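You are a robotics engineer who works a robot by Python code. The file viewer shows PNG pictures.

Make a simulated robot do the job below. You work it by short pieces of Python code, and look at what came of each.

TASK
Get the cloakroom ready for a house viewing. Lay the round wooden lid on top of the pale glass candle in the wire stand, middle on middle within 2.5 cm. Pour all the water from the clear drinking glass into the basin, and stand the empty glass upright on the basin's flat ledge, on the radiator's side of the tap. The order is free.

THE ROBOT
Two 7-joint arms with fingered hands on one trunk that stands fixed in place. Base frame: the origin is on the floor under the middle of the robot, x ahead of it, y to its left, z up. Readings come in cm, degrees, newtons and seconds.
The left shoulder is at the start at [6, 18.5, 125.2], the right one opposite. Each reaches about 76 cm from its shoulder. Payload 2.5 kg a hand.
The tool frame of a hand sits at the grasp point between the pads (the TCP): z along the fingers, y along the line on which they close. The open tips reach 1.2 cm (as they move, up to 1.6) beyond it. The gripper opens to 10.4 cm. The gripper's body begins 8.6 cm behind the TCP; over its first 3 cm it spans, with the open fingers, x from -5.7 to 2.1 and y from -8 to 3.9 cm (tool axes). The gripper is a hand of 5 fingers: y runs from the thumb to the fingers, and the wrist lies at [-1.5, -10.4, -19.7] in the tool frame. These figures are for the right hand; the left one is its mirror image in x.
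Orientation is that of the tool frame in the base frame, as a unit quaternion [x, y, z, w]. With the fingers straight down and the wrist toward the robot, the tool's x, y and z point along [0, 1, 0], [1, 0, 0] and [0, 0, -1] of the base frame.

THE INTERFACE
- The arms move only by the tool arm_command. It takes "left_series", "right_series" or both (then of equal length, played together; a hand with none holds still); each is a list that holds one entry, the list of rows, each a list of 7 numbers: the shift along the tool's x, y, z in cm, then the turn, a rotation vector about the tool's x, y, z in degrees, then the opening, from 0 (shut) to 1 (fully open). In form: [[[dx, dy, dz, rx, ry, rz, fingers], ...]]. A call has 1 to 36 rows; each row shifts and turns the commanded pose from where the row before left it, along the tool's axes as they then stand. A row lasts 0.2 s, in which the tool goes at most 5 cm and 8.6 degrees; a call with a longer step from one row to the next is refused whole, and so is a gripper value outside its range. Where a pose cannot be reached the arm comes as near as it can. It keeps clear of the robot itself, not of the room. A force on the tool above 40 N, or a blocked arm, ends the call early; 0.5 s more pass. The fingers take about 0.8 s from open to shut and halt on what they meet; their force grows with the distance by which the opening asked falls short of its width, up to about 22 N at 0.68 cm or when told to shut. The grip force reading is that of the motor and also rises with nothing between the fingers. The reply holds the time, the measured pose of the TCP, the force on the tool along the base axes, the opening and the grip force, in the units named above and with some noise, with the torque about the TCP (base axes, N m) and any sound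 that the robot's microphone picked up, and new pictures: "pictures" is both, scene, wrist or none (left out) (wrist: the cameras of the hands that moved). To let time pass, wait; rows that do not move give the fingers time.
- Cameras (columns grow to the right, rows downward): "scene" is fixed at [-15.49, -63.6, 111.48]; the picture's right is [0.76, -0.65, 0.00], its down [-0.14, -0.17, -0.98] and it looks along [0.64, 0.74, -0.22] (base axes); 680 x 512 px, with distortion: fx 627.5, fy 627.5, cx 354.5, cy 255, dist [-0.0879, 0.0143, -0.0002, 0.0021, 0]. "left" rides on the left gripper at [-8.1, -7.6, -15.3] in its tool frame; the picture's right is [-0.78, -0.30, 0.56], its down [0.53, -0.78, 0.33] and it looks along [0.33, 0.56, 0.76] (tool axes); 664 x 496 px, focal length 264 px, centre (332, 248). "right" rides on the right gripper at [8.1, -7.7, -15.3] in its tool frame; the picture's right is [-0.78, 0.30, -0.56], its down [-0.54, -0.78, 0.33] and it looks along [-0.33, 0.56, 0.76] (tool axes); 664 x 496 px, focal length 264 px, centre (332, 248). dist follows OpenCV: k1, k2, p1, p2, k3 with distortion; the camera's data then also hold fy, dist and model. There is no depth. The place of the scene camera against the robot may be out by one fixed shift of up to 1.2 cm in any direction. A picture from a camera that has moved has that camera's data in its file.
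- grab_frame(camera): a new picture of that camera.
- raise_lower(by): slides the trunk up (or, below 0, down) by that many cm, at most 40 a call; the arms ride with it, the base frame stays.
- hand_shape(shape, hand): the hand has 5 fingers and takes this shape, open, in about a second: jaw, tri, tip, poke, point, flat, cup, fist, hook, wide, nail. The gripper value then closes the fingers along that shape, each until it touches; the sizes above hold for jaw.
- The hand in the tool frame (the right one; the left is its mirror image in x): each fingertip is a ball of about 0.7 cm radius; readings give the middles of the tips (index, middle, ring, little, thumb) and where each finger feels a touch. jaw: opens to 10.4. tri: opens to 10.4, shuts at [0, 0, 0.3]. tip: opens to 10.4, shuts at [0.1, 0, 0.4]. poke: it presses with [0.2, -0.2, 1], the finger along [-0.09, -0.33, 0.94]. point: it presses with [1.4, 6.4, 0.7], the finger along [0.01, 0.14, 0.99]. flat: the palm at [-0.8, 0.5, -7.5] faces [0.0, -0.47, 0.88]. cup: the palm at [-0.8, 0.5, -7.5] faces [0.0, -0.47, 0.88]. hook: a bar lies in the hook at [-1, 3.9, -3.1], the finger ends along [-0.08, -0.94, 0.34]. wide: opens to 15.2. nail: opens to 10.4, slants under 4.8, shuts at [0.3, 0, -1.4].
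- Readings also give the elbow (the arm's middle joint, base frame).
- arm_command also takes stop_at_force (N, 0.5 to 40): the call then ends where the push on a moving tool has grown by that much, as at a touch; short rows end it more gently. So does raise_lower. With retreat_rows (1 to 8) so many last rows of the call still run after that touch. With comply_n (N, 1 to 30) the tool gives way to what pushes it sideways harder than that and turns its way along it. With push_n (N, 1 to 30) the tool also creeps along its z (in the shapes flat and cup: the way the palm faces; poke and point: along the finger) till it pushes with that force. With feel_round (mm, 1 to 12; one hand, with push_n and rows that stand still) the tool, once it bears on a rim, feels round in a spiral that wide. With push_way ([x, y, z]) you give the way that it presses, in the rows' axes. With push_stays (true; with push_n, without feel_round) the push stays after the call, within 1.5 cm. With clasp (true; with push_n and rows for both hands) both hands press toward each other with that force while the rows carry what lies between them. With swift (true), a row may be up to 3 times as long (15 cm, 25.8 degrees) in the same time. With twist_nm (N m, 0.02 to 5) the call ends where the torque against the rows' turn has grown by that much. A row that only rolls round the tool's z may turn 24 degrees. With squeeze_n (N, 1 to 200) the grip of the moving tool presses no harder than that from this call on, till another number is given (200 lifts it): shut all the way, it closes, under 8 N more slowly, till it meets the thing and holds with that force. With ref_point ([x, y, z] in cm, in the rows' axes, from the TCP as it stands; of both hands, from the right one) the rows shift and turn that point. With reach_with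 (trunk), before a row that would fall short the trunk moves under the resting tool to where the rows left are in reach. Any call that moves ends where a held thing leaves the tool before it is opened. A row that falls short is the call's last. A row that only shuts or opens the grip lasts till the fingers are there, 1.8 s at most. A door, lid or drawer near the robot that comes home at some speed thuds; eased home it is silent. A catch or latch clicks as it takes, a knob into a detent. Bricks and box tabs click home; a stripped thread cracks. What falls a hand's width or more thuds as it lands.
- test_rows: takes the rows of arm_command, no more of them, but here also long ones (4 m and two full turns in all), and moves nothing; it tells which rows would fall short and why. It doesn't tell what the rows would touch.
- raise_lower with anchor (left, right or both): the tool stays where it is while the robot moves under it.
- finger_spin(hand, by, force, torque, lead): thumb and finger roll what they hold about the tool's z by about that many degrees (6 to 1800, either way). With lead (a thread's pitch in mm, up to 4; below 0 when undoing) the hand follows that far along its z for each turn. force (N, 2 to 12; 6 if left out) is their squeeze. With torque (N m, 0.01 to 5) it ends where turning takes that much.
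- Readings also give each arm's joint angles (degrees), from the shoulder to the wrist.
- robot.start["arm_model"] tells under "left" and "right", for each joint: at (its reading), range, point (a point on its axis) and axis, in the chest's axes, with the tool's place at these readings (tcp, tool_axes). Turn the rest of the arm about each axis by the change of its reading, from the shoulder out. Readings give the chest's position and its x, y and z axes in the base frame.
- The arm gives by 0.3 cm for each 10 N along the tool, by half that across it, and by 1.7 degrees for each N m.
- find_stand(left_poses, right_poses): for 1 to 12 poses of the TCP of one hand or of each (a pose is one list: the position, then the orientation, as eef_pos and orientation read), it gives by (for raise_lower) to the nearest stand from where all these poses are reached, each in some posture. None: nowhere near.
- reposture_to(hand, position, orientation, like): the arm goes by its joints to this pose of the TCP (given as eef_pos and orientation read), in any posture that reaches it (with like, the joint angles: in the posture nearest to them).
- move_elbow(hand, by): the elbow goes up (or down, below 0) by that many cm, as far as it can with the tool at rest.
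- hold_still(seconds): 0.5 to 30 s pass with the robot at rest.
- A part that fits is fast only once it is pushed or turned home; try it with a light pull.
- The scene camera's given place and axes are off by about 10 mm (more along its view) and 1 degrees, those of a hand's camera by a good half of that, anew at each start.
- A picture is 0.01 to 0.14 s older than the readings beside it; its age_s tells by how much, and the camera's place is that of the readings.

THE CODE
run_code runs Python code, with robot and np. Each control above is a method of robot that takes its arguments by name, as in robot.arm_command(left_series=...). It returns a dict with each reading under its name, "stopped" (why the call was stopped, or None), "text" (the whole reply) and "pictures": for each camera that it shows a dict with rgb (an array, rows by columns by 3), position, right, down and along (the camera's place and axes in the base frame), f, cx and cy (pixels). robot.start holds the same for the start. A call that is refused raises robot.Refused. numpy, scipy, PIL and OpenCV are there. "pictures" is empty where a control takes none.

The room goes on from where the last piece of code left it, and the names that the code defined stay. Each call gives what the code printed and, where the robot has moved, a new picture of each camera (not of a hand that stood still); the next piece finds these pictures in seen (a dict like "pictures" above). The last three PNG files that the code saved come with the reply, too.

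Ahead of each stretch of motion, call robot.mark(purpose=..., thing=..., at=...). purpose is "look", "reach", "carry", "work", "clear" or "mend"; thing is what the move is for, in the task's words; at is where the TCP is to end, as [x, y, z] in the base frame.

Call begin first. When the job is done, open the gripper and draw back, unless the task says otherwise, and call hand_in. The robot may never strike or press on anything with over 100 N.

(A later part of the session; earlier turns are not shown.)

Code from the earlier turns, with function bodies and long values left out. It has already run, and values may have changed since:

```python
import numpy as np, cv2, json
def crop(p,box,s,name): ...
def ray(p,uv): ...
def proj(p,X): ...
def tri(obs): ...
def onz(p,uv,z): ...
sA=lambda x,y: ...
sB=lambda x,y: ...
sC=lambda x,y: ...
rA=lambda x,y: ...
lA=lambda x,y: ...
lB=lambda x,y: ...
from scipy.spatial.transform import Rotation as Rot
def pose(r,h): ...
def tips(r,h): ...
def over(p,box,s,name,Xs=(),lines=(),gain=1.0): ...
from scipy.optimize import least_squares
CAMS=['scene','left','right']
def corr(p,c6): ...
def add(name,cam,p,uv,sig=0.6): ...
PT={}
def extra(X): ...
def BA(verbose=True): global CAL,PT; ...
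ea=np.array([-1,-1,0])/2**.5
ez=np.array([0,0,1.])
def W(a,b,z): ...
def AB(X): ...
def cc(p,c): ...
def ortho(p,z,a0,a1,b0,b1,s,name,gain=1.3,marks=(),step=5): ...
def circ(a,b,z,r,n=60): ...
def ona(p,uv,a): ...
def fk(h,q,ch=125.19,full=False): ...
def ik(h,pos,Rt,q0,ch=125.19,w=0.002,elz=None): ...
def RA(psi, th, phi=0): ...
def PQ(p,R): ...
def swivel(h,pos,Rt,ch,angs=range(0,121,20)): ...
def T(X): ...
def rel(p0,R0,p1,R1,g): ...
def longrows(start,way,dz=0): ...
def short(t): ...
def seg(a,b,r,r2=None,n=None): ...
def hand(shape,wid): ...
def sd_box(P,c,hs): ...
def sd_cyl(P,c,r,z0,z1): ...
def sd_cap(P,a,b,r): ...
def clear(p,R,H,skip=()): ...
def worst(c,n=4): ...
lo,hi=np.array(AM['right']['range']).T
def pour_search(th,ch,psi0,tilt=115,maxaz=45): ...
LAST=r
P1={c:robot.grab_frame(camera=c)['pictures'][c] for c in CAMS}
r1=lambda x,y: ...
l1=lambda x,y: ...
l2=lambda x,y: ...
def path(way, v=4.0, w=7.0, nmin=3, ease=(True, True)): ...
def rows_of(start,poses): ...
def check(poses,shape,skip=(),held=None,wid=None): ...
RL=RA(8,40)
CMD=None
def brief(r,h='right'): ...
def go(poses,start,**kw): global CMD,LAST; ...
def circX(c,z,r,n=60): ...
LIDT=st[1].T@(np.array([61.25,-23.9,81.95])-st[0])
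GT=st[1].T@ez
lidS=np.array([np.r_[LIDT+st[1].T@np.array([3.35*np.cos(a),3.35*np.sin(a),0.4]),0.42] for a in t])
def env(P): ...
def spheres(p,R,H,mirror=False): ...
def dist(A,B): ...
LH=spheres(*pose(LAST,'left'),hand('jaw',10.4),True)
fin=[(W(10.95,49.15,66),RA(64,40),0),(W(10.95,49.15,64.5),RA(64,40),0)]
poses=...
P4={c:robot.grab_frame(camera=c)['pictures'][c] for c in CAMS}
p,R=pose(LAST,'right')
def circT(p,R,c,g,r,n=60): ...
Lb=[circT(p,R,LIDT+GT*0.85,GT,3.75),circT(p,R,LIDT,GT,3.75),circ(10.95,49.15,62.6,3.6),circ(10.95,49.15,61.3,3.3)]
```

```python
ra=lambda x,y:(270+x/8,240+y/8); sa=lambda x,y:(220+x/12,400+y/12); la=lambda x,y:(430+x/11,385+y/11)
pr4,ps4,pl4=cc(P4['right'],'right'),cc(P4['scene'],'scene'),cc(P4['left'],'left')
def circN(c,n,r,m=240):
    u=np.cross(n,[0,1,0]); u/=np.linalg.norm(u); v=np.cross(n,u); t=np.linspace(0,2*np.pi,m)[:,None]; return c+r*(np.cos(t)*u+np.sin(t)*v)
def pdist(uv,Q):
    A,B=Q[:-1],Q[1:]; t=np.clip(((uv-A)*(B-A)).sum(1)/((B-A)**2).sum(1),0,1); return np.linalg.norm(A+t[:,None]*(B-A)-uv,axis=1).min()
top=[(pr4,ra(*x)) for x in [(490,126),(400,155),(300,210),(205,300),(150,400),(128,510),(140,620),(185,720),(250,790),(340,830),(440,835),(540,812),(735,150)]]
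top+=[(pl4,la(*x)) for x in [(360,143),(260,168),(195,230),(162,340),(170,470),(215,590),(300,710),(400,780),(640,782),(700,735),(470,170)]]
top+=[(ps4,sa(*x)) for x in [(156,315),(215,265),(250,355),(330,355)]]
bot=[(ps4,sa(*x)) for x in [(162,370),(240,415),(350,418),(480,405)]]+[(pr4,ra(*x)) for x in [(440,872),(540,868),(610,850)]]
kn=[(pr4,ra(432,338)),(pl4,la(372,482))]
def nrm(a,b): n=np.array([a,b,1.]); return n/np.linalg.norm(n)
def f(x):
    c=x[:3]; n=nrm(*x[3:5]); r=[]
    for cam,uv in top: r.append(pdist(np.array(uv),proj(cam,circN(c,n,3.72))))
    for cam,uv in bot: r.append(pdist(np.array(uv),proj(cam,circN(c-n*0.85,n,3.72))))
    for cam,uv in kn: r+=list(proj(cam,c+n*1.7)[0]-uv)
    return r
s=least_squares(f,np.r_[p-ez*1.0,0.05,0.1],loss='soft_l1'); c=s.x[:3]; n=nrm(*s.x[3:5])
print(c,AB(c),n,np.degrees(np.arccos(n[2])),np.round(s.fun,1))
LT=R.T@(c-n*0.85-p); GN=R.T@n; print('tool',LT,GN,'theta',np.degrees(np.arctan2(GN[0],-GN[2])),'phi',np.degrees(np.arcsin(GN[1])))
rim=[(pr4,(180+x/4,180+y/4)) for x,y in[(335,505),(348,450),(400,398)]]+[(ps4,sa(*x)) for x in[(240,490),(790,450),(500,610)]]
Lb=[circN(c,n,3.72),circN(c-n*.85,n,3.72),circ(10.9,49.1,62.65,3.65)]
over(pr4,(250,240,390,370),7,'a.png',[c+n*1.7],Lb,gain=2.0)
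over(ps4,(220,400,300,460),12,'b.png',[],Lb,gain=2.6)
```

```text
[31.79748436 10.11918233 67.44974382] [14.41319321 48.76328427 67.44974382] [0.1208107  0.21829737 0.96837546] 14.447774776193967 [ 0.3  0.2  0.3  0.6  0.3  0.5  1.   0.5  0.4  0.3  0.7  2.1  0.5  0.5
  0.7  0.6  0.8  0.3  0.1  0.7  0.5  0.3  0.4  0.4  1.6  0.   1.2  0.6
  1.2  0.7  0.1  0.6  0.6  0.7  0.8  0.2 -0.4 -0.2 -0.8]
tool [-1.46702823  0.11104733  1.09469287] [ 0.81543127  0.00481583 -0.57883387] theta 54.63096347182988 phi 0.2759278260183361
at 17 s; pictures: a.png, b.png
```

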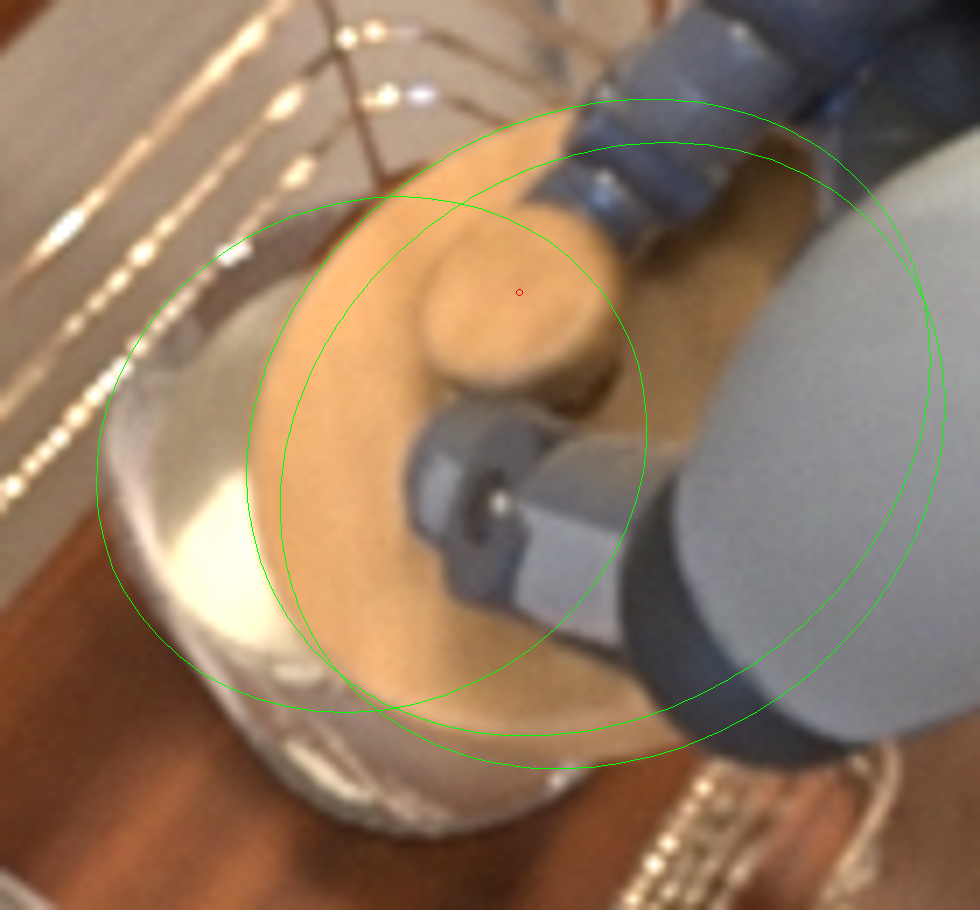

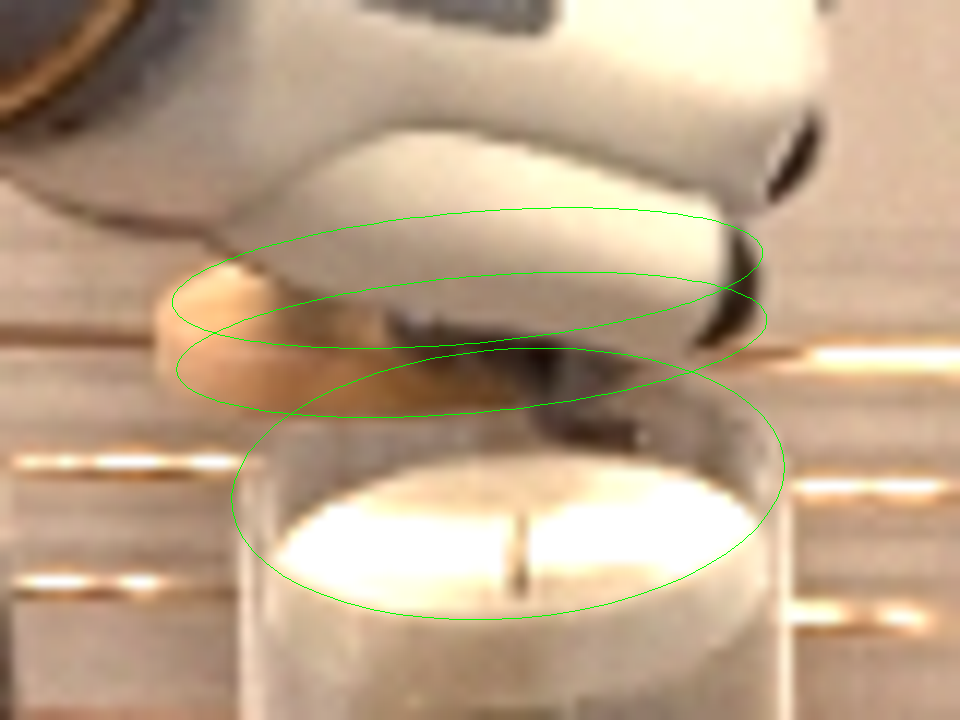

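```python
PIV=LT+GN*1.7
lidS=np.hstack([circN(LT+GN*0.42,GN,3.3,24),np.full((24,1),0.42)])
for th,psi in ((46,64),(50,64),(53,64),(50,58),(53,56)):
    Rf=RA(psi,th); pf=W(10.95,49.0,62.68+1.7)-Rf@PIV
    way=[CMD,(pf+ez*1.8+ea*0.5,RA(psi,th-1.5),0),(pf+ez*0.7,Rf,0),(pf-ez*0.35,Rf,0)]
    poses=path(way,v=0.8,w=2.5)
    print(th,psi,len(poses),check(poses,'tip',held=lidS,wid=3.5),short(robot.test_rows(right_series=[rows_of(CMD[:2],poses)])))
    print([ (a,q.tolist()) for a,q,el in swivel('right',pf,Rf,101.2,(100,110,120,130))])
```

```text
46 64 10 [('candle', (-0.8, 'held', 9)), ('basket', (1.5, 'little', 9)), ('handle', (2.2, 'index', 6)), ('reeds', (3.4, 'held', 5)), ('basin', (5.4, 'palm', 4))] ok
[(100, [71.0, -6.0, -133.0, 107.0, -175.0, 90.0, 7.0]), (110, [76.0, -12.0, -138.0, 107.0, -169.0, 88.0, 15.0]), (120, [82.0, -18.0, -143.0, 107.0, -164.0, 87.0, 23.0]), (130, [86.0, -24.0, -148.0, 107.0, -159.0, 84.0, 30.0])]
50 64 10 [('candle', (-0.5, 'held', 9)), ('basket', (1.1, 'little', 9)), ('handle', (2.1, 'index', 6)), ('reeds', (3.4, 'held', 5)), ('basin', (5.4, 'palm', 4))] row 8 (row 8: joint 2, 3, 5 at its end (1 is at the shoulder); short by 0.7 cm and 1.0 degrees; another posture of the arm reaches the last pose; with reach_with the robot looks for a place from which the rows are in reach)
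[(100, [69.0, -5.0, -135.0, 106.0, 180.0, 90.0, 10.0]), (110, [75.0, -11.0, -140.0, 106.0, -174.0, 90.0, 18.0]), (120, [80.0, -17.0, -145.0, 106.0, -168.0, 88.0, 26.0]), (130, [84.0, -24.0, -150.0, 106.0, -163.0, 86.0, 34.0])]
53 64 11 [('candle', (-0.4, 'held', 10)), ('basket', (0.8, 'little', 10)), ('handle', (2.1, 'index', 7)), ('reeds', (3.4, 'held', 6)), ('basin', (5.4, 'palm', 4))] row 7, 8, 11 (row 7: joint 2, 3, 5 at its end (1 is at the shoulder); short by 0.9 cm and 2.0 degrees; another posture of the arm reaches the last pose; with reach_with the robot looks for a place from which the rows are in reach)
[(100, [68.0, -5.0, -136.0, 106.0, 176.0, 91.0, 13.0]), (110, [73.0, -11.0, -142.0, 106.0, -178.0, 91.0, 21.0]), (120, [78.0, -17.0, -147.0, 106.0, -172.0, 90.0, 29.0]), (130, [82.0, -24.0, -152.0, 106.0, -166.0, 88.0, 37.0])]
50 58 10 [('candle', (-0.5, 'held', 9)), ('basket', (1.0, 'little', 9)), ('handle', (2.4, 'index', 6)), ('reeds', (3.4, 'held', 5)), ('basin', (5.9, 'palm', 0))] ok
[(100, [69.0, -10.0, -135.0, 104.0, -174.0, 95.0, 15.0]), (110, [75.0, -16.0, -141.0, 104.0, -167.0, 94.0, 23.0]), (120, [79.0, -22.0, -145.0, 104.0, -161.0, 92.0, 30.0]), (130, [84.0, -29.0, -150.0, 104.0, -155.0, 89.0, 38.0])]
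53 56 12 [('candle', (-0.4, 'held', 11)), ('basket', (0.7, 'little', 11)), ('handle', (2.5, 'index', 9)), ('reeds', (3.3, 'held', 7)), ('basin', (5.9, 'palm', 0))] ok
[(100, [68.0, -12.0, -137.0, 102.0, -175.0, 97.0, 19.0]), (110, [73.0, -17.0, -142.0, 102.0, -168.0, 96.0, 27.0]), (120, [78.0, -24.0, -147.0, 102.0, -161.0, 94.0, 34.0]), (130, [82.0, -30.0, -151.0, 102.0, -155.0, 91.0, 42.0])]
at 17 s; pictures: scene
```

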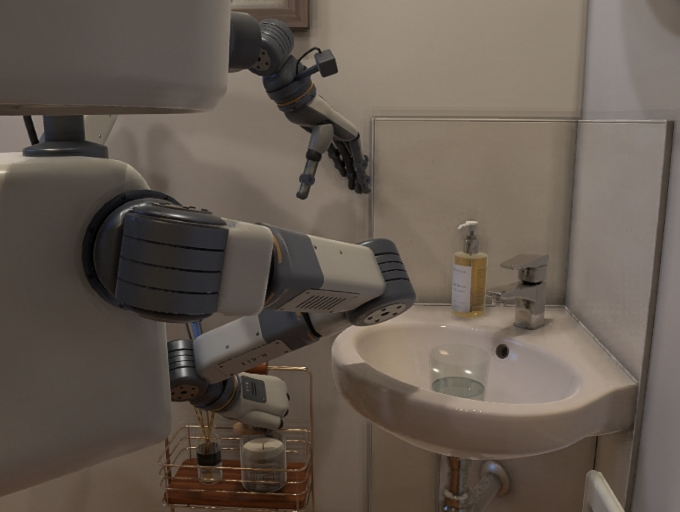

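```python
th,psi=48,57
Rf=RA(psi,th); pf=W(10.95,49.0,62.68+1.7)-Rf@PIV
way=[CMD,(pf+ez*1.8+ea*0.5,RA(psi+1,th-1.5),0),(pf+ez*0.8,Rf,0),(pf-ez*0.3,Rf,0)]
poses=path(way,v=0.75,w=2.5)
print(len(poses),pf,check(poses,'tip',held=lidS,wid=3.5))
tt=short(robot.test_rows(right_series=[rows_of(CMD[:2],poses)])); print(tt)
if tt=='ok':
    robot.mark(purpose="carry",thing="round wooden lid",at=[float(x) for x in pf])
    r=go(poses,CMD[:2],stop_at_force=3.5)
    P5={c:robot.grab_frame(camera=c)['pictures'][c] for c in CAMS}
    Lb=[circ(10.95,49.0,62.68,3.72),circ(10.95,49.0,63.53,3.72)]
    over(cc(P5['right'],'right'),(250,240,390,390),6,'a.png',[W(10.95,49,65.2)],Lb,gain=2.0)
    over(cc(P5['scene'],'scene'),(210,390,320,500),8,'b.png',[],Lb,gain=2.4)
    over(cc(P5['left'],'left'),(410,365,510,460),9,'c.png',[],Lb,gain=1.7)
```

```text
11 [33.96359939 12.77671445 64.51409866] [('candle', (-0.6, 'held', 10)), ('basket', (1.3, 'little', 10)), ('handle', (2.4, 'index', 8)), ('reeds', (3.4, 'held', 6)), ('basin', (5.8, 'palm', 0))]
ok
stopped: stopped in row 11 (right hand): the force on the tool changed by as much as was asked; the commanded pose now lies on the row's line, as far along as the tool got | t 20.0 | pos [34.1  12.71 64.18] ab [10.95 48.97 64.18] | F [-0.6, 0.5, 1.4] T [0.06, -0.02, -0.02] | w 1.36 gf 7.6
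 q [74.7, -16.9, -139.7, 102.9, -164.0, 93.6, 21.6] el [30.16, -9.37, 93.12] chest [0.01, 0.03, 101.21] tips [[0.04, 1.08, 0.47], [-0.9, -0.17, -5.78], [-2.52, -0.46, -6.49], [-3.68, -0.51, -7.05], [0.06, -1.58, 0.22]]
  right_touch : [[-0.08, 1.05, 0.58], None, None, None, [0.13, -1.3, 0.35]]
  right joints allow a turn about the tool's z of : [310.0, 0.0]
  stopped in row 11 (right hand) : the force on the tool changed by as much as was asked; the commanded pose now lies on the row's line, as far along as the tool got
 off cmd [ 0.14 -0.07 -0.03] [ 0.1 -0.1 -0.1]
at 20 s; pictures: scene, right, a.png, b.png, c.png
```

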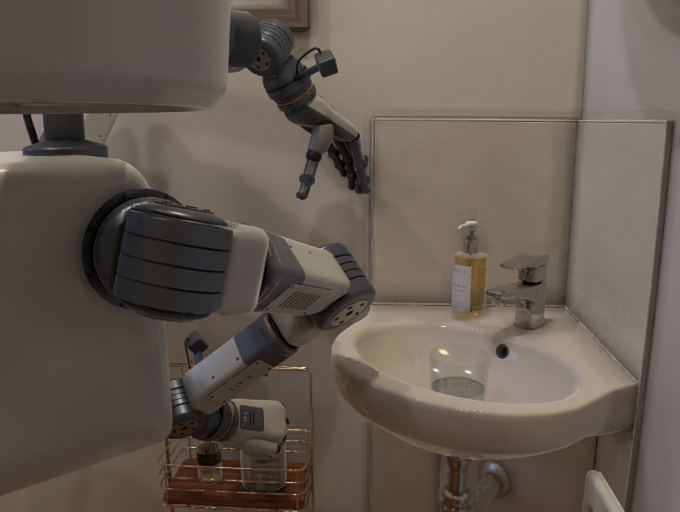

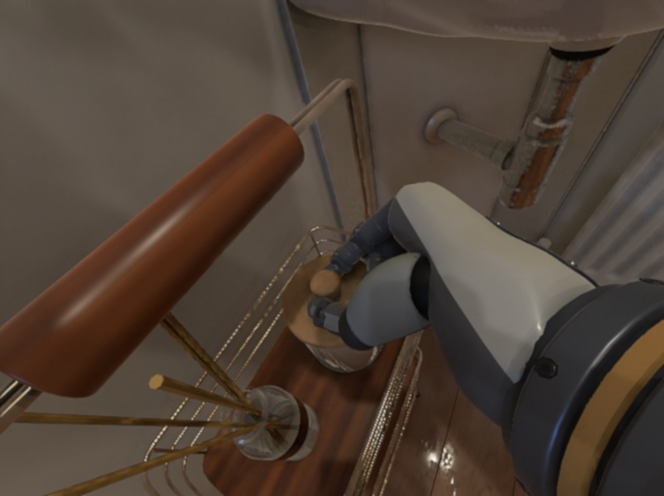

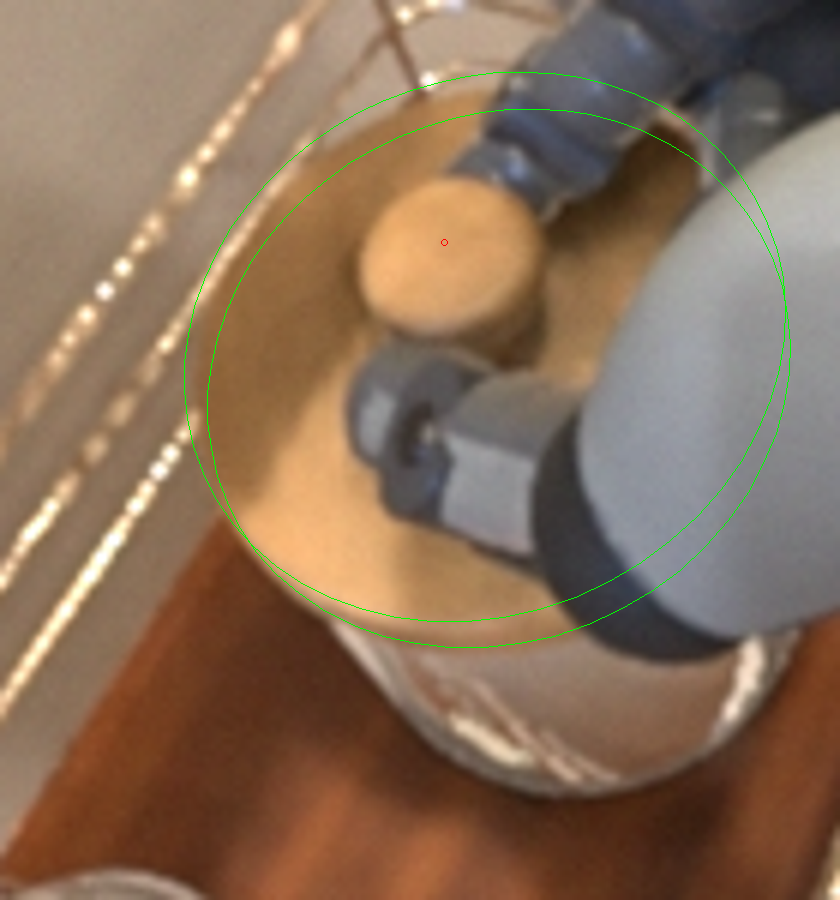

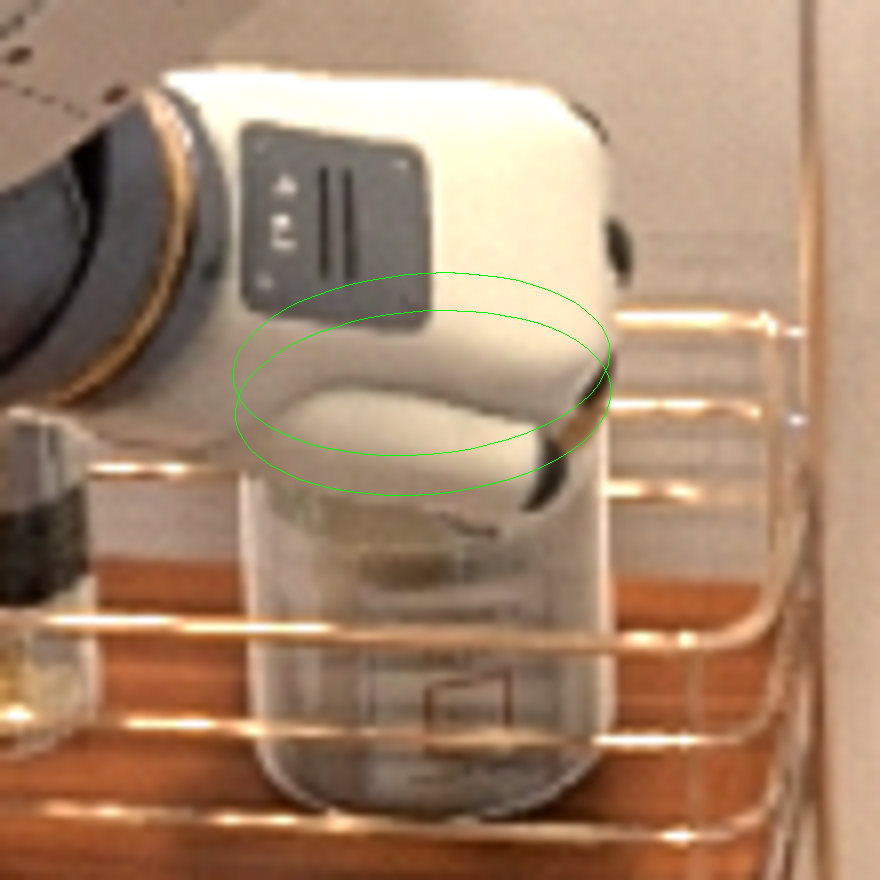

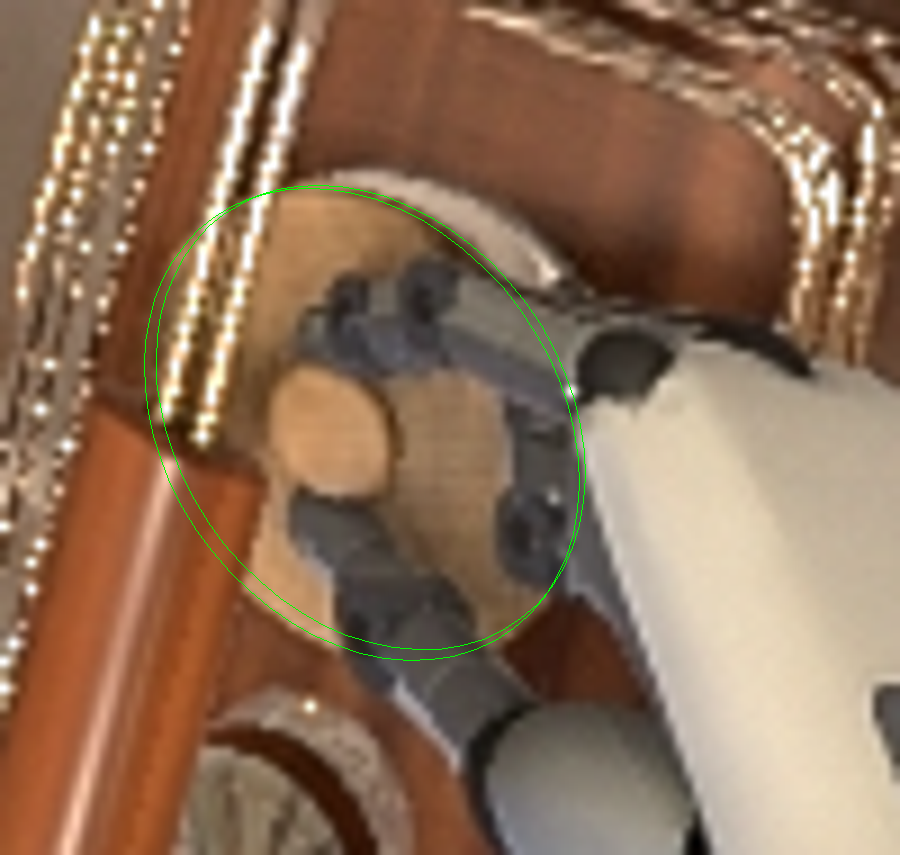

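```python
pr1,pl1=cc(P1['right'],'right'),cc(P1['left'],'left'); ps5=cc(P4['scene'],'scene')
def sil(c,z0,z1,r0,r1): return [circX(c,z0,r0),circX(c,z1,r1)]
G0=PT['water'].copy(); print(G0,PT['drain'])
Lb=sil(G0,73.5,82.2,3.25,3.88)
over(pr1,(65,140,225,290),6,'a.png',[],Lb,gain=1.3)
over(pl1,(535,160,664,280),7,'b.png',[],Lb,gain=1.3)
over(ps5,(415,330,505,410),10,'c.png',[],Lb,gain=1.8)
```

```text
[ 46.3388498  -15.95871751  77.56122043] [ 46.40617568 -15.87609577  73.52362202]
at 20 s; pictures: a.png, b.png, c.png
```

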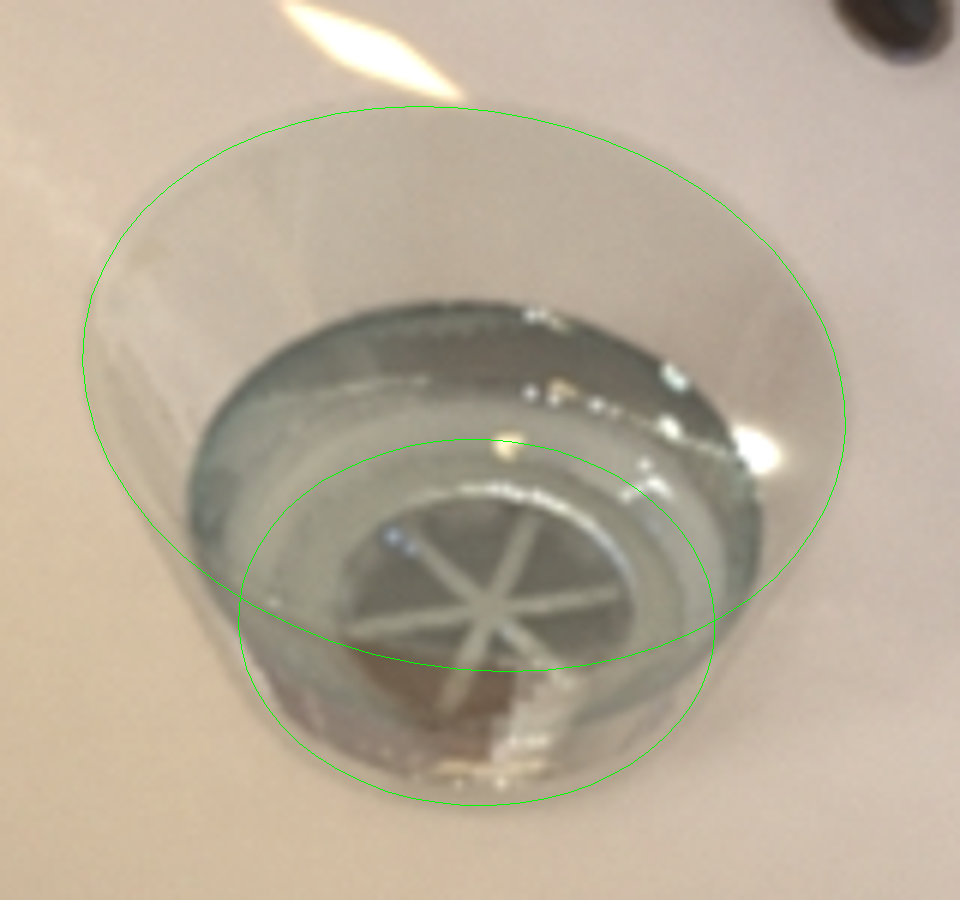

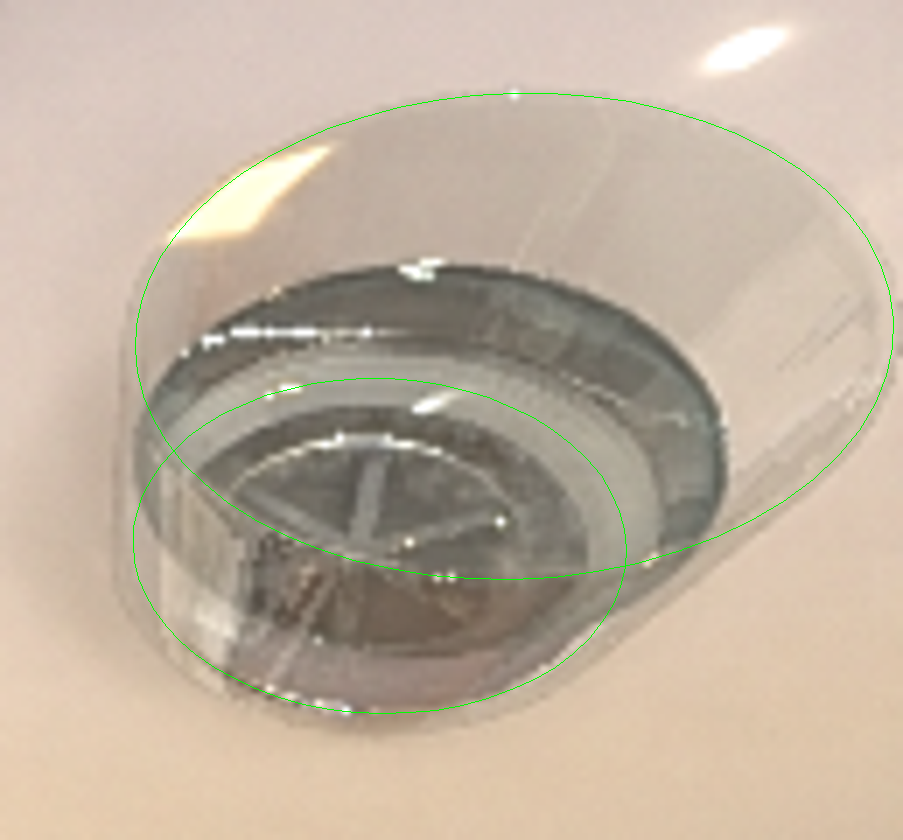

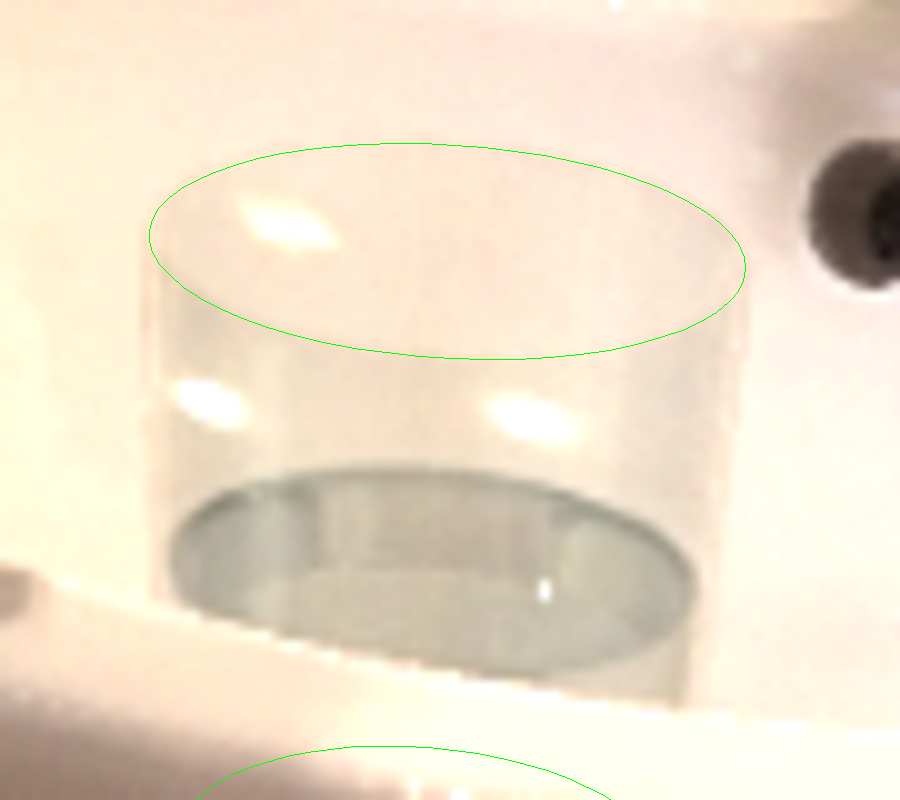

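```python
G0=np.array([46.36,-15.93,0]); ZR=82.1; ZB=73.4
def hvec(psi): return np.array([np.cos(np.radians(psi)),np.sin(np.radians(psi)),0])
D=2.3; SH=0.2
for th in (35,45):
    for psi in (30,45,60,75):
        p_=G0+ez*(ZR-D)+hvec(psi)*SH; R_=RA(psi,th)
        print('pick',th,psi,worst(clear(p_,R_,hand('jaw',10),('glass',)),2),[(a,q[3:].tolist()) for a,q,el in swivel('right',p_,R_,101.2,(80,100))])
for th in (35,45):
  for (ag,bg) in((18.5,4.5),(19.3,4.5),(20,4.5)):
    for psi in (-20,-12,-4):
        p_=W(ag,bg,82+ZR-ZB-D)+hvec(psi)*SH;R_=RA(psi,th)
        print('place',th,ag,bg,psi,worst(clear(p_,R_,hand('jaw',8.6)),3),[q[4:].tolist() for a,q,el in swivel('right',p_,R_,101.2,(100,))])
```

```text
pick 35 30 [('basin', (3.0, 'palm')), ('tap', (8.2, 'index'))] [(80, [130.0, -156.0, 100.0, -36.0]), (100, [130.0, -146.0, 91.0, -20.0])]
pick 35 45 [('basin', (3.5, 'palm')), ('tap', (7.1, 'index'))] [(80, [132.0, -155.0, 83.0, -52.0]), (100, [132.0, -151.0, 74.0, -35.0])]
pick 35 60 [('basin', (3.5, 'ring')), ('tap', (6.0, 'index'))] [(80, [130.0, -147.0, 65.0, -71.0]), (100, [130.0, -149.0, 55.0, -53.0])]
pick 35 75 [('basin', (3.1, 'ring')), ('tap', (5.0, 'index'))] [(80, [123.0, -131.0, 50.0, -96.0]), (100, [123.0, -135.0, 37.0, -78.0])]
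pick 45 30 [('basin', (1.2, 'palm')), ('tap', (8.5, 'index'))] [(80, [134.0, -168.0, 95.0, -30.0]), (100, [134.0, -160.0, 90.0, -12.0])]
pick 45 45 [('basin', (1.6, 'palm')), ('tap', (7.5, 'index'))] [(80, [135.0, -166.0, 73.0, -45.0]), (100, [135.0, -165.0, 68.0, -26.0])]
pick 45 60 [('basin', (2.0, 'palm')), ('tap', (6.6, 'index'))] [(80, [130.0, -154.0, 52.0, -66.0]), (100, [130.0, -161.0, 45.0, -43.0])]
pick 45 75 [('basin', (2.5, 'palm')), ('tap', (5.6, 'index'))] [(80, [122.0, -129.0, 38.0, -98.0]), (100, [122.0, -140.0, 25.0, -74.0])]
place 35 18.5 4.5 -20 [('lever', (0.2, 'thumb')), ('wallR', (1.0, 'index')), ('tap', (1.1, 'thumb'))] [[-126.0, 107.0, -22.0]]
place 35 18.5 4.5 -12 [('wallR', (0.4, 'index')), ('lever', (0.4, 'thumb')), ('tap', (1.2, 'thumb'))] [[-127.0, 103.0, -24.0]]
place 35 18.5 4.5 -4 [('wallR', (-0.1, 'index')), ('lever', (0.7, 'thumb')), ('tap', (1.3, 'thumb'))] [[-128.0, 98.0, -28.0]]
place 35 19.3 4.5 -20 [('lever', (0.8, 'thumb')), ('wallR', (1.0, 'index')), ('tap', (1.8, 'thumb'))] [[-125.0, 107.0, -21.0]]
place 35 19.3 4.5 -12 [('wallR', (0.4, 'index')), ('lever', (1.0, 'thumb')), ('tap', (1.8, 'thumb'))] [[-127.0, 103.0, -24.0]]
place 35 19.3 4.5 -4 [('wallR', (-0.1, 'index')), ('lever', (1.4, 'thumb')), ('tap', (1.8, 'thumb'))] [[-128.0, 99.0, -28.0]]
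place 35 20 4.5 -20 [('wallR', (1.0, 'index')), ('lever', (1.3, 'thumb')), ('tap', (2.3, 'thumb'))] [[-125.0, 108.0, -20.0]]
place 35 20 4.5 -12 [('wallR', (0.4, 'index')), ('lever', (1.5, 'thumb')), ('tap', (2.3, 'thumb'))] [[-127.0, 104.0, -23.0]]
place 35 20 4.5 -4 [('wallR', (-0.1, 'index')), ('lever', (2.0, 'thumb')), ('tap', (2.3, 'thumb'))] [[-128.0, 99.0, -27.0]]
place 45 18.5 4.5 -20 [('lever', (-0.0, 'thumb')), ('wallR', (1.0, 'index')), ('tap', (1.1, 'thumb'))] [[-133.0, 107.0, -11.0]]
place 45 18.5 4.5 -12 [('lever', (0.3, 'thumb')), ('wallR', (0.4, 'index')), ('tap', (1.1, 'thumb'))] [[-135.0, 103.0, -14.0]]
place 45 18.5 4.5 -4 [('wallR', (-0.0, 'index')), ('lever', (0.8, 'thumb')), ('tap', (1.2, 'thumb'))] [[-137.0, 97.0, -17.0]]
place 45 19.3 4.5 -20 [('lever', (0.5, 'thumb')), ('wallR', (1.0, 'index')), ('tap', (1.7, 'thumb'))] [[-133.0, 108.0, -10.0]]
place 45 19.3 4.5 -12 [('wallR', (0.4, 'index')), ('lever', (0.9, 'thumb')), ('tap', (1.7, 'thumb'))] [[-135.0, 103.0, -13.0]]
place 45 19.3 4.5 -4 [('wallR', (-0.0, 'index')), ('lever', (1.6, 'thumb')), ('tap', (1.8, 'thumb'))] [[-137.0, 98.0, -17.0]]
place 45 20 4.5 -20 [('wallR', (1.0, 'index')), ('lever', (1.0, 'thumb')), ('tap', (2.2, 'thumb'))] [[-133.0, 108.0, -10.0]]
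place 45 20 4.5 -12 [('wallR', (0.4, 'index')), ('lever', (1.5, 'thumb')), ('tap', (2.2, 'thumb'))] [[-135.0, 104.0, -13.0]]
place 45 20 4.5 -4 [('wallR', (-0.0, 'index')), ('lever', (2.2, 'thumb')), ('tap', (2.3, 'thumb'))] [[-137.0, 98.0, -17.0]]
at 20 s; pictures: none, as the robot has not moved
```

```python
TH=40; CH=101.2
gT=np.array([np.sin(np.radians(TH)),0,-np.cos(np.radians(TH))]); efT=np.array([np.cos(np.radians(TH)),0,np.sin(np.radians(TH))]); eyT=np.array([0,1.,0])
RIMT=gT*D-efT*SH; HG=ZR-ZB
def glassS(rimT,gT):
    return np.vstack([np.hstack([circN(rimT-gT*h,gT,r-0.3,20),np.full((20,1),0.3)]) for h,r in((0.3,4.0),(3,3.85),(6,3.67),(HG-0.3,3.5))])
GS=glassS(RIMT,gT)
def pinfo(p,R):
    gw=R@gT; t=np.degrees(np.arccos(gw[2])); dn=-ez+gw*gw[2]; dn/=max(np.linalg.norm(dn),1e-9); dl=R.T@dn
    return t,np.degrees(np.arctan2(dl@eyT,dl@efT)),p+R@RIMT+dn*3.95
HJ=hand('jaw',7.7)
def pour_search(psi0,tilt,lipz,mar=8,ch=CH):
    qs=swivel('right',G0+ez*80,RA(psi0,TH),ch,(90,))[0][1]
    def f(q):
        p,R,P,_=fk('right',q,ch,True); t,az,lip=pinfo(p,R); cam=p+R@np.array([8.1,-7.7,-15.3])
        return list((q-qs)*0.01)+[(t-tilt)*0.5,max(abs(az)-45,0)*0.3,(lip[0]-45.5)*0.5,(lip[1]+15)*0.2,(lip[2]-lipz)*0.5,max(92-P[5][2],0),max(92-P[3][2],0),max(88-cam[2],0)]
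    res=[]
    for k in range(8):
        s=least_squares(f,np.clip(qs+np.array([20,-20,-20,0,0,20,-60])+np.random.randn(7)*20*(k>0),lo+mar+1,hi-mar-1),bounds=(lo+mar,hi-mar))
        if s.x[4]<0 and s.x[5]>0: res.append(s)
    best=min(res,key=lambda s:s.cost)
    p,R,P,_=fk('right',best.x,ch,True); t,az,lip=pinfo(p,R); H=dict(HJ,held=GS)
    print(psi0,tilt,lipz,'cost',round(best.cost,2),best.x.round(0),'tilt',round(t),'az',round(az),'lip',lip.round(1),'g',(R@gT).round(2),'wr',P[5].round(0),'el',P[3].round(0),worst(clear(p,R,H,('glass',)),2),'L',round(dist(spheres(p,R,H),LH),1))
    return qs,best.x,p,R
for tilt in (105,115,125):
    for lipz in (84,87):
        o=pour_search(55,tilt,lipz)
```

```text
55 105 84 cost 0.66 [ 110.   36. -117.  135. -152.   97. -140.] tilt 105 az 3 lip [ 45.5 -15.   84.2] g [-0.61  0.75 -0.26] wr [28. -9. 99.] el [ 28. -33. 108.] [('tap', (2.7, 'held')), ('basin', (4.3, 'cam'))] L 12.4
55 105 87 cost 0.6 [ 115.   30. -122.  136. -156.  107. -120.] tilt 105 az -14 lip [ 45.5 -15.   87. ] g [-0.44  0.86 -0.26] wr [27. -8. 98.] el [ 28. -31. 110.] [('tap', (4.1, 'index')), ('basin', (4.4, 'cam'))] L 12.1
55 115 84 cost 0.76 [ 67.  82. -73. 123. -61.  30.  20.] tilt 115 az 45 lip [ 45.5 -14.8  84. ] g [-0.52 -0.74 -0.42] wr [ 32. -30.  98.] el [ 11. -45. 100.] [('tap', (3.4, 'held')), ('basin', (3.9, 'cam'))] L 16.8
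55 115 87 cost 0.74 [ 115.   29. -122.  136. -153.  104. -138.] tilt 115 az 2 lip [ 45.5 -15.   87.1] g [-0.57  0.7  -0.42] wr [26. -7. 98.] el [ 29. -30. 111.] [('tap', (4.0, 'held')), ('basin', (4.4, 'cam'))] L 11.4
55 125 84 cost 1.49 [ 69.  87. -80. 131. -68.  12.  27.] tilt 124 az 45 lip [ 45.5 -14.8  86. ] g [-0.57 -0.6  -0.56] wr [ 29. -29.  97.] el [  9. -45. 100.] [('basin', (3.3, 'cam')), ('tap', (4.0, 'held'))] L 16.2
55 125 87 cost 0.83 [ 70.  88. -79. 131. -67.  12.  28.] tilt 125 az 45 lip [ 45.5 -14.8  87. ] g [-0.56 -0.59 -0.57] wr [ 29. -29.  97.] el [  9. -45. 101.] [('basin', (4.0, 'cam')), ('tap', (4.6, 'held'))] L 15.9
at 20 s; pictures: none, as the robot has not moved
```

```python
PSI0=55
qs,qp,pp,Rp=pour_search(PSI0,115,87)
Rpick=RA(PSI0,TH); ppick=G0+ez*(ZR-D)+hvec(PSI0)*SH
qa=swivel('right',ppick+ez*4,Rpick,CH,(90,))[0][1]
def at_lip(R,lip):
    t,az,l=pinfo(np.zeros(3),R); return np.array(lip)-l
for u in np.linspace(0.1,1,10):
    Rj=fk('right',qa+(qp-qa)*u,CH)[1]
    Rs=(Rot.from_rotvec(u*Rot.from_matrix(Rp@Rpick.T).as_rotvec()).as_matrix())@Rpick
    print(round(u,1),np.round(pinfo(ppick,Rj)[:2]),np.round(pinfo(ppick,Rs)[:2]))
RV=Rot.from_matrix(Rp@Rpick.T).as_rotvec(); print(np.degrees(np.linalg.norm(RV)),RV/np.linalg.norm(RV))
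def Ru(u): return Rot.from_rotvec(u*RV).as_matrix()@Rpick
pourway=[(ppick+ez*2.5,Ru(0.04),0)]+[(at_lip(Ru(u),lip),Ru(u),0) for u,lip in((0.25,(46.0,-13,84.3)),(0.5,(45.3,-14,84.8)),(0.75,(45.2,-14.7,85.8)),(1,(45.3,-15,87)))]
Rpl=RA(-10,TH); ppl=W(19.4,4.5,82+HG-D)+hvec(-10)*SH
RV2=Rot.from_matrix(Rpl@Rp.T).as_rotvec(); print(np.degrees(np.linalg.norm(RV2)))
def Rb(u): return Rot.from_rotvec(u*RV2).as_matrix()@Rp
backway=[(np.array([46.5,-19,91]),Rb(0.3),0),(np.array([48.5,-21,91.5]),Rb(0.65),0),(ppl+np.array([-6,0.3,2]),Rpl,0),(ppl+ez*1,Rpl,0),(ppl,Rpl,0)]
st=pose(LAST,'right')
out=[(W(14.0,48.7,67.5),RA(59,43),.4),(W(16,48.2,72.3),RA(60,37),.4),(W(16.8,47.3,78),RA(56,33),.4),(W(17,42.3,85),RA(48,36),.4),(W(21,30,87.5),RA(42,40),.4),(ppick+ez*6-hvec(PSI0)*2,Rpick,1),(ppick,Rpick,1)]
print(short(robot.test_rows(right_series=[longrows(st,out+pourway+backway)])))
H=dict(HJ,held=GS)
for p,R,g in pourway+backway: print(p.round(1),np.round(pinfo(p,R)[:2]),worst(clear(p,R,H,('glass',)),2),[(a,q.tolist()) for a,q,el in swivel('right',p,R,CH,(105,))])
```

```text
55 115 87 cost 0.74 [ 115.   29. -122.  136. -153.  104. -138.] tilt 115 az 2 lip [ 45.5 -15.   87.1] g [-0.57  0.7  -0.42] wr [26. -7. 98.] el [ 29. -30. 111.] [('tap', (4.0, 'held')), ('basin', (4.4, 'cam'))] L 11.4
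0.1 [ 10. -39.] [ 12. -33.]
0.2 [ 21. -34.] [ 24. -31.]
0.3 [ 31. -30.] [ 36. -28.]
0.4 [ 43. -26.] [ 48. -26.]
0.5 [ 54. -23.] [ 60. -23.]
0.6 [ 66. -19.] [ 72. -19.]
0.7 [ 78. -15.] [ 83. -15.]
0.8 [ 90. -10.] [ 94. -11.]
0.9 [103.  -4.] [105.  -5.]
1.0 [115.   2.] [115.   2.]
130.01867373069535 [-0.93000524 -0.01394393  0.36728167]
159.55823640321944
row 5, 6 (row 5: joint 4 at its end (1 is at the shoulder); short by 4.2 cm and 2.0 degrees; another posture of the arm reaches the last pose; with reach_with the robot looks for a place from which the rows are in reach)
[ 46.5 -15.8  82.3] [  5. -35.] [('basin', (2.6, 'held')), ('tap', (4.9, 'held'))] [(105, [111.0, 65.0, -125.0, 133.0, -150.0, 58.0, -44.0])]
[ 46.6 -17.4  84.2] [ 30. -30.] [('tap', (3.6, 'index')), ('basin', (4.3, 'held'))] [(105, [115.0, 60.0, -121.0, 133.0, -143.0, 70.0, -70.0])]
[ 46.3 -17.7  86.9] [ 60. -23.] [('tap', (3.1, 'index')), ('basin', (6.2, 'held'))] [(105, [112.0, 51.0, -113.0, 134.0, -143.0, 86.0, -96.0])]
[ 46.2 -16.9  89.5] [ 89. -13.] [('tap', (3.4, 'index')), ('lever', (6.5, 'ring'))] [(105, [108.0, 41.0, -109.0, 134.0, -149.0, 100.0, -122.0])]
[ 45.6 -15.4  91.4] [115.   2.] [('tap', (4.2, 'held')), ('basin', (4.4, 'cam'))] [(105, [-77.0, 147.0, 70.0, 136.0, -161.0, 110.0, -149.0])]
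[ 46.5 -19.   91. ] [ 90. -31.] [('tap', (4.5, 'held')), ('basin', (5.4, 'cam'))] [(105, [101.0, 32.0, -110.0, 129.0, -161.0, 123.0, -106.0])]
[ 48.5 -21.   91.5] [ 47. -53.] [('tap', (3.5, 'held')), ('lever', (5.9, 'held'))] [(105, [104.0, 32.0, -106.0, 116.0, -140.0, 126.0, -53.0])]
[ 53.8 -24.4  90.4] [  0. 160.] [('basin', (2.0, 'held')), ('tap', (2.6, 'thumb'))] [(105, [109.0, 37.0, -107.0, 101.0, -122.0, 108.0, -10.0])]
[ 59.8 -24.7  89.4] [  0. 160.] [('wallR', (0.6, 'index')), ('basin', (1.0, 'held'))] [(105, [104.0, 30.0, -107.0, 82.0, -126.0, 100.0, -18.0])]
[ 59.8 -24.7  88.4] [  0. 160.] [('basin', (0.0, 'held')), ('wallR', (0.6, 'index'))] [(105, [103.0, 30.0, -107.0, 82.0, -127.0, 99.0, -17.0])]
at 20 s; pictures: scene
```

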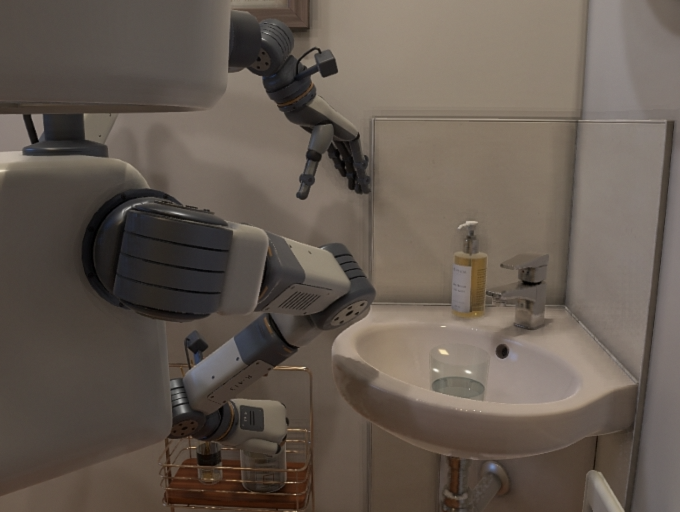

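```python
st=pose(LAST,'right')
PSI0=50; Rpick=RA(PSI0,TH); ppick=G0+ez*(ZR-D)+hvec(PSI0)*SH
ppre=ppick+ez*7.0-hvec(PSI0)*0.3
p_open=st[0]+ez*0.15
rel_rows=[(p_open,Rf,0.25),(p_open,Rf,0.4)]
way=[(p_open,Rf,0.4),(W(13.2,48.7,67),RA(58,44),.4),(W(15.2,48.2,72),RA(59,37),.4),(W(15.6,47,78),RA(54,34),.4),(W(16,42,84.8),RA(45,36),.45),(W(18.5,30.5,87.5),RA(38,40),.7),(ppre,Rpick,1.0)]
poses=rel_rows+path(way,v=3.3,w=6)
print(len(poses),check(poses[4:],'tip'),min(dist(spheres(p,R,hand('tip',g*10.4)),LH) for p,R,g in poses))
RV=Rot.from_matrix(Rp@Rpick.T).as_rotvec()
pourway=[(ppick+ez*2.5,Ru(0.04),0)]+[(at_lip(Ru(u),lip),Ru(u),0) for u,lip in((0.25,(46.0,-13,84.3)),(0.5,(45.5,-14,84.8)),(0.75,(45.4,-14.7,85.8)),(1,(45.5,-15,87)))]
backway=[(np.array([46.5,-18,90.5]),Ru(0.6),0),(np.array([48,-22,91]),Rot.from_rotvec([0,0,np.radians(-22)]).as_matrix()@Ru(0.15),0),(ppl+np.array([-6,0.3,2]),RA(0,TH),0),(ppl+ez*1,Rpl,0),(ppl,Rpl,0)]
print(short(robot.test_rows(right_series=[rows_of(st,poses+[(ppick,Rpick,1)]+pourway+backway)[:36]])), len(poses+pourway+backway)+1)
print(short(robot.test_rows(right_series=[rows_of(st,way[1:]+[(ppick,Rpick,1)]+pourway+backway)])))
print([(a,q.tolist()) for a,q,el in swivel('right',ppre,Rpick,CH,(80,100))])
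```

```text
20 [('basin', (2.7, 'index', 6)), ('handle', (2.8, 'index', 2)), ('glass', (3.7, 'index', 13)), ('tap', (4.0, 'index', 13)), ('reeds', (5.5, 'thumb', 0))] 3.473212721237088
ok 31
ok
[(80, [65.0, 67.0, -64.0, 136.0, -142.0, 77.0, -58.0]), (100, [113.0, 67.0, -116.0, 136.0, -140.0, 65.0, -43.0])]
at 20 s; pictures: scene
```

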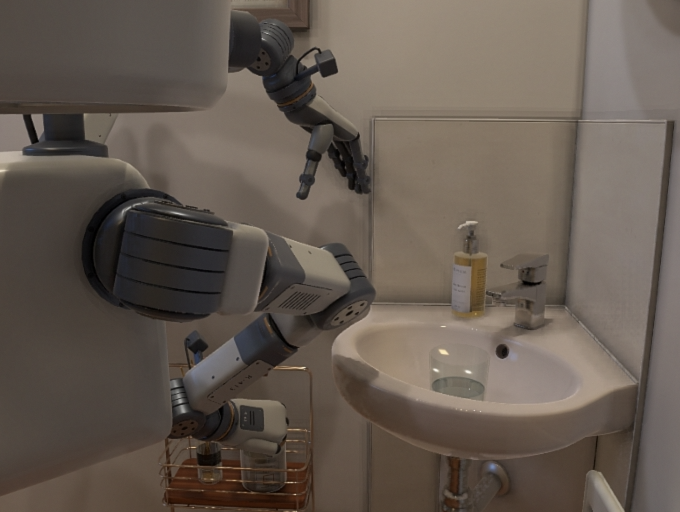

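```python
st=(pose(LAST,'right')[0],Rf)
way=[(st[0],Rf,0.42),(st[0]+ez*1.3+ea*0.6,RA(57,47),.42),(W(13.6,48.6,67.8),RA(58,43),.42),(W(15.2,48.2,72.5),RA(58,37),.42)]
poses=[(st[0],Rf,0.42)]+path(way,v=2.2,w=5)
print(len(poses),check(poses[2:],'tip'))
robot.mark(purpose="clear",thing="round wooden lid",at=[float(x) for x in way[-1][0]])
r=go(poses,st)
P6={c:robot.grab_frame(camera=c)['pictures'][c] for c in CAMS}
Lb=[circ(10.95,49.0,62.65,3.72),circ(10.95,49.0,63.5,3.72)]
over(cc(P6['right'],'right'),(230,230,390,390),6,'a.png',[W(10.95,49,65.2)],Lb,gain=2.0)
over(cc(P6['scene'],'scene'),(210,390,320,500),8,'b.png',[],[],gain=2.4)
```

```text
9 [('candle', (2.3, 'thumb', 0)), ('handle', (2.5, 'index', 0)), ('basket', (3.0, 'little', 0)), ('reeds', (3.9, 'thumb', 0)), ('basin', (5.9, 'palm', 3))]
stopped: None | t 23.6 | pos [31.63  9.4  72.43] ab [15.04 48.37 72.43] | F [-0.1, 0.3, -0.7] T [-0.01, 0.0, -0.03] | w 5.48 gf 12.0
 q [75.1, -1.5, -116.4, 125.2, -158.6, 108.6, -5.1] el [32.17, -15.99, 93.51] chest [0.02, 0.03, 101.25] tips [[0.07, 3.53, 0.42], [-0.93, -0.3, -5.86], [-2.52, -0.46, -6.49], [-3.73, -0.6, -7.03], [0.05, -3.51, 0.2]]
  right_touch : [[-0.51, 3.81, 1.16], None, None, None, [-0.51, -3.83, 1.19]]
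  right joints allow a turn about the tool's z of : [240.0, -30.0]
 off cmd [-0.01  0.24 -0.07] [ 0.2 -0.1  0.2]
at 24 s; pictures: scene, right, a.png, b.png
```

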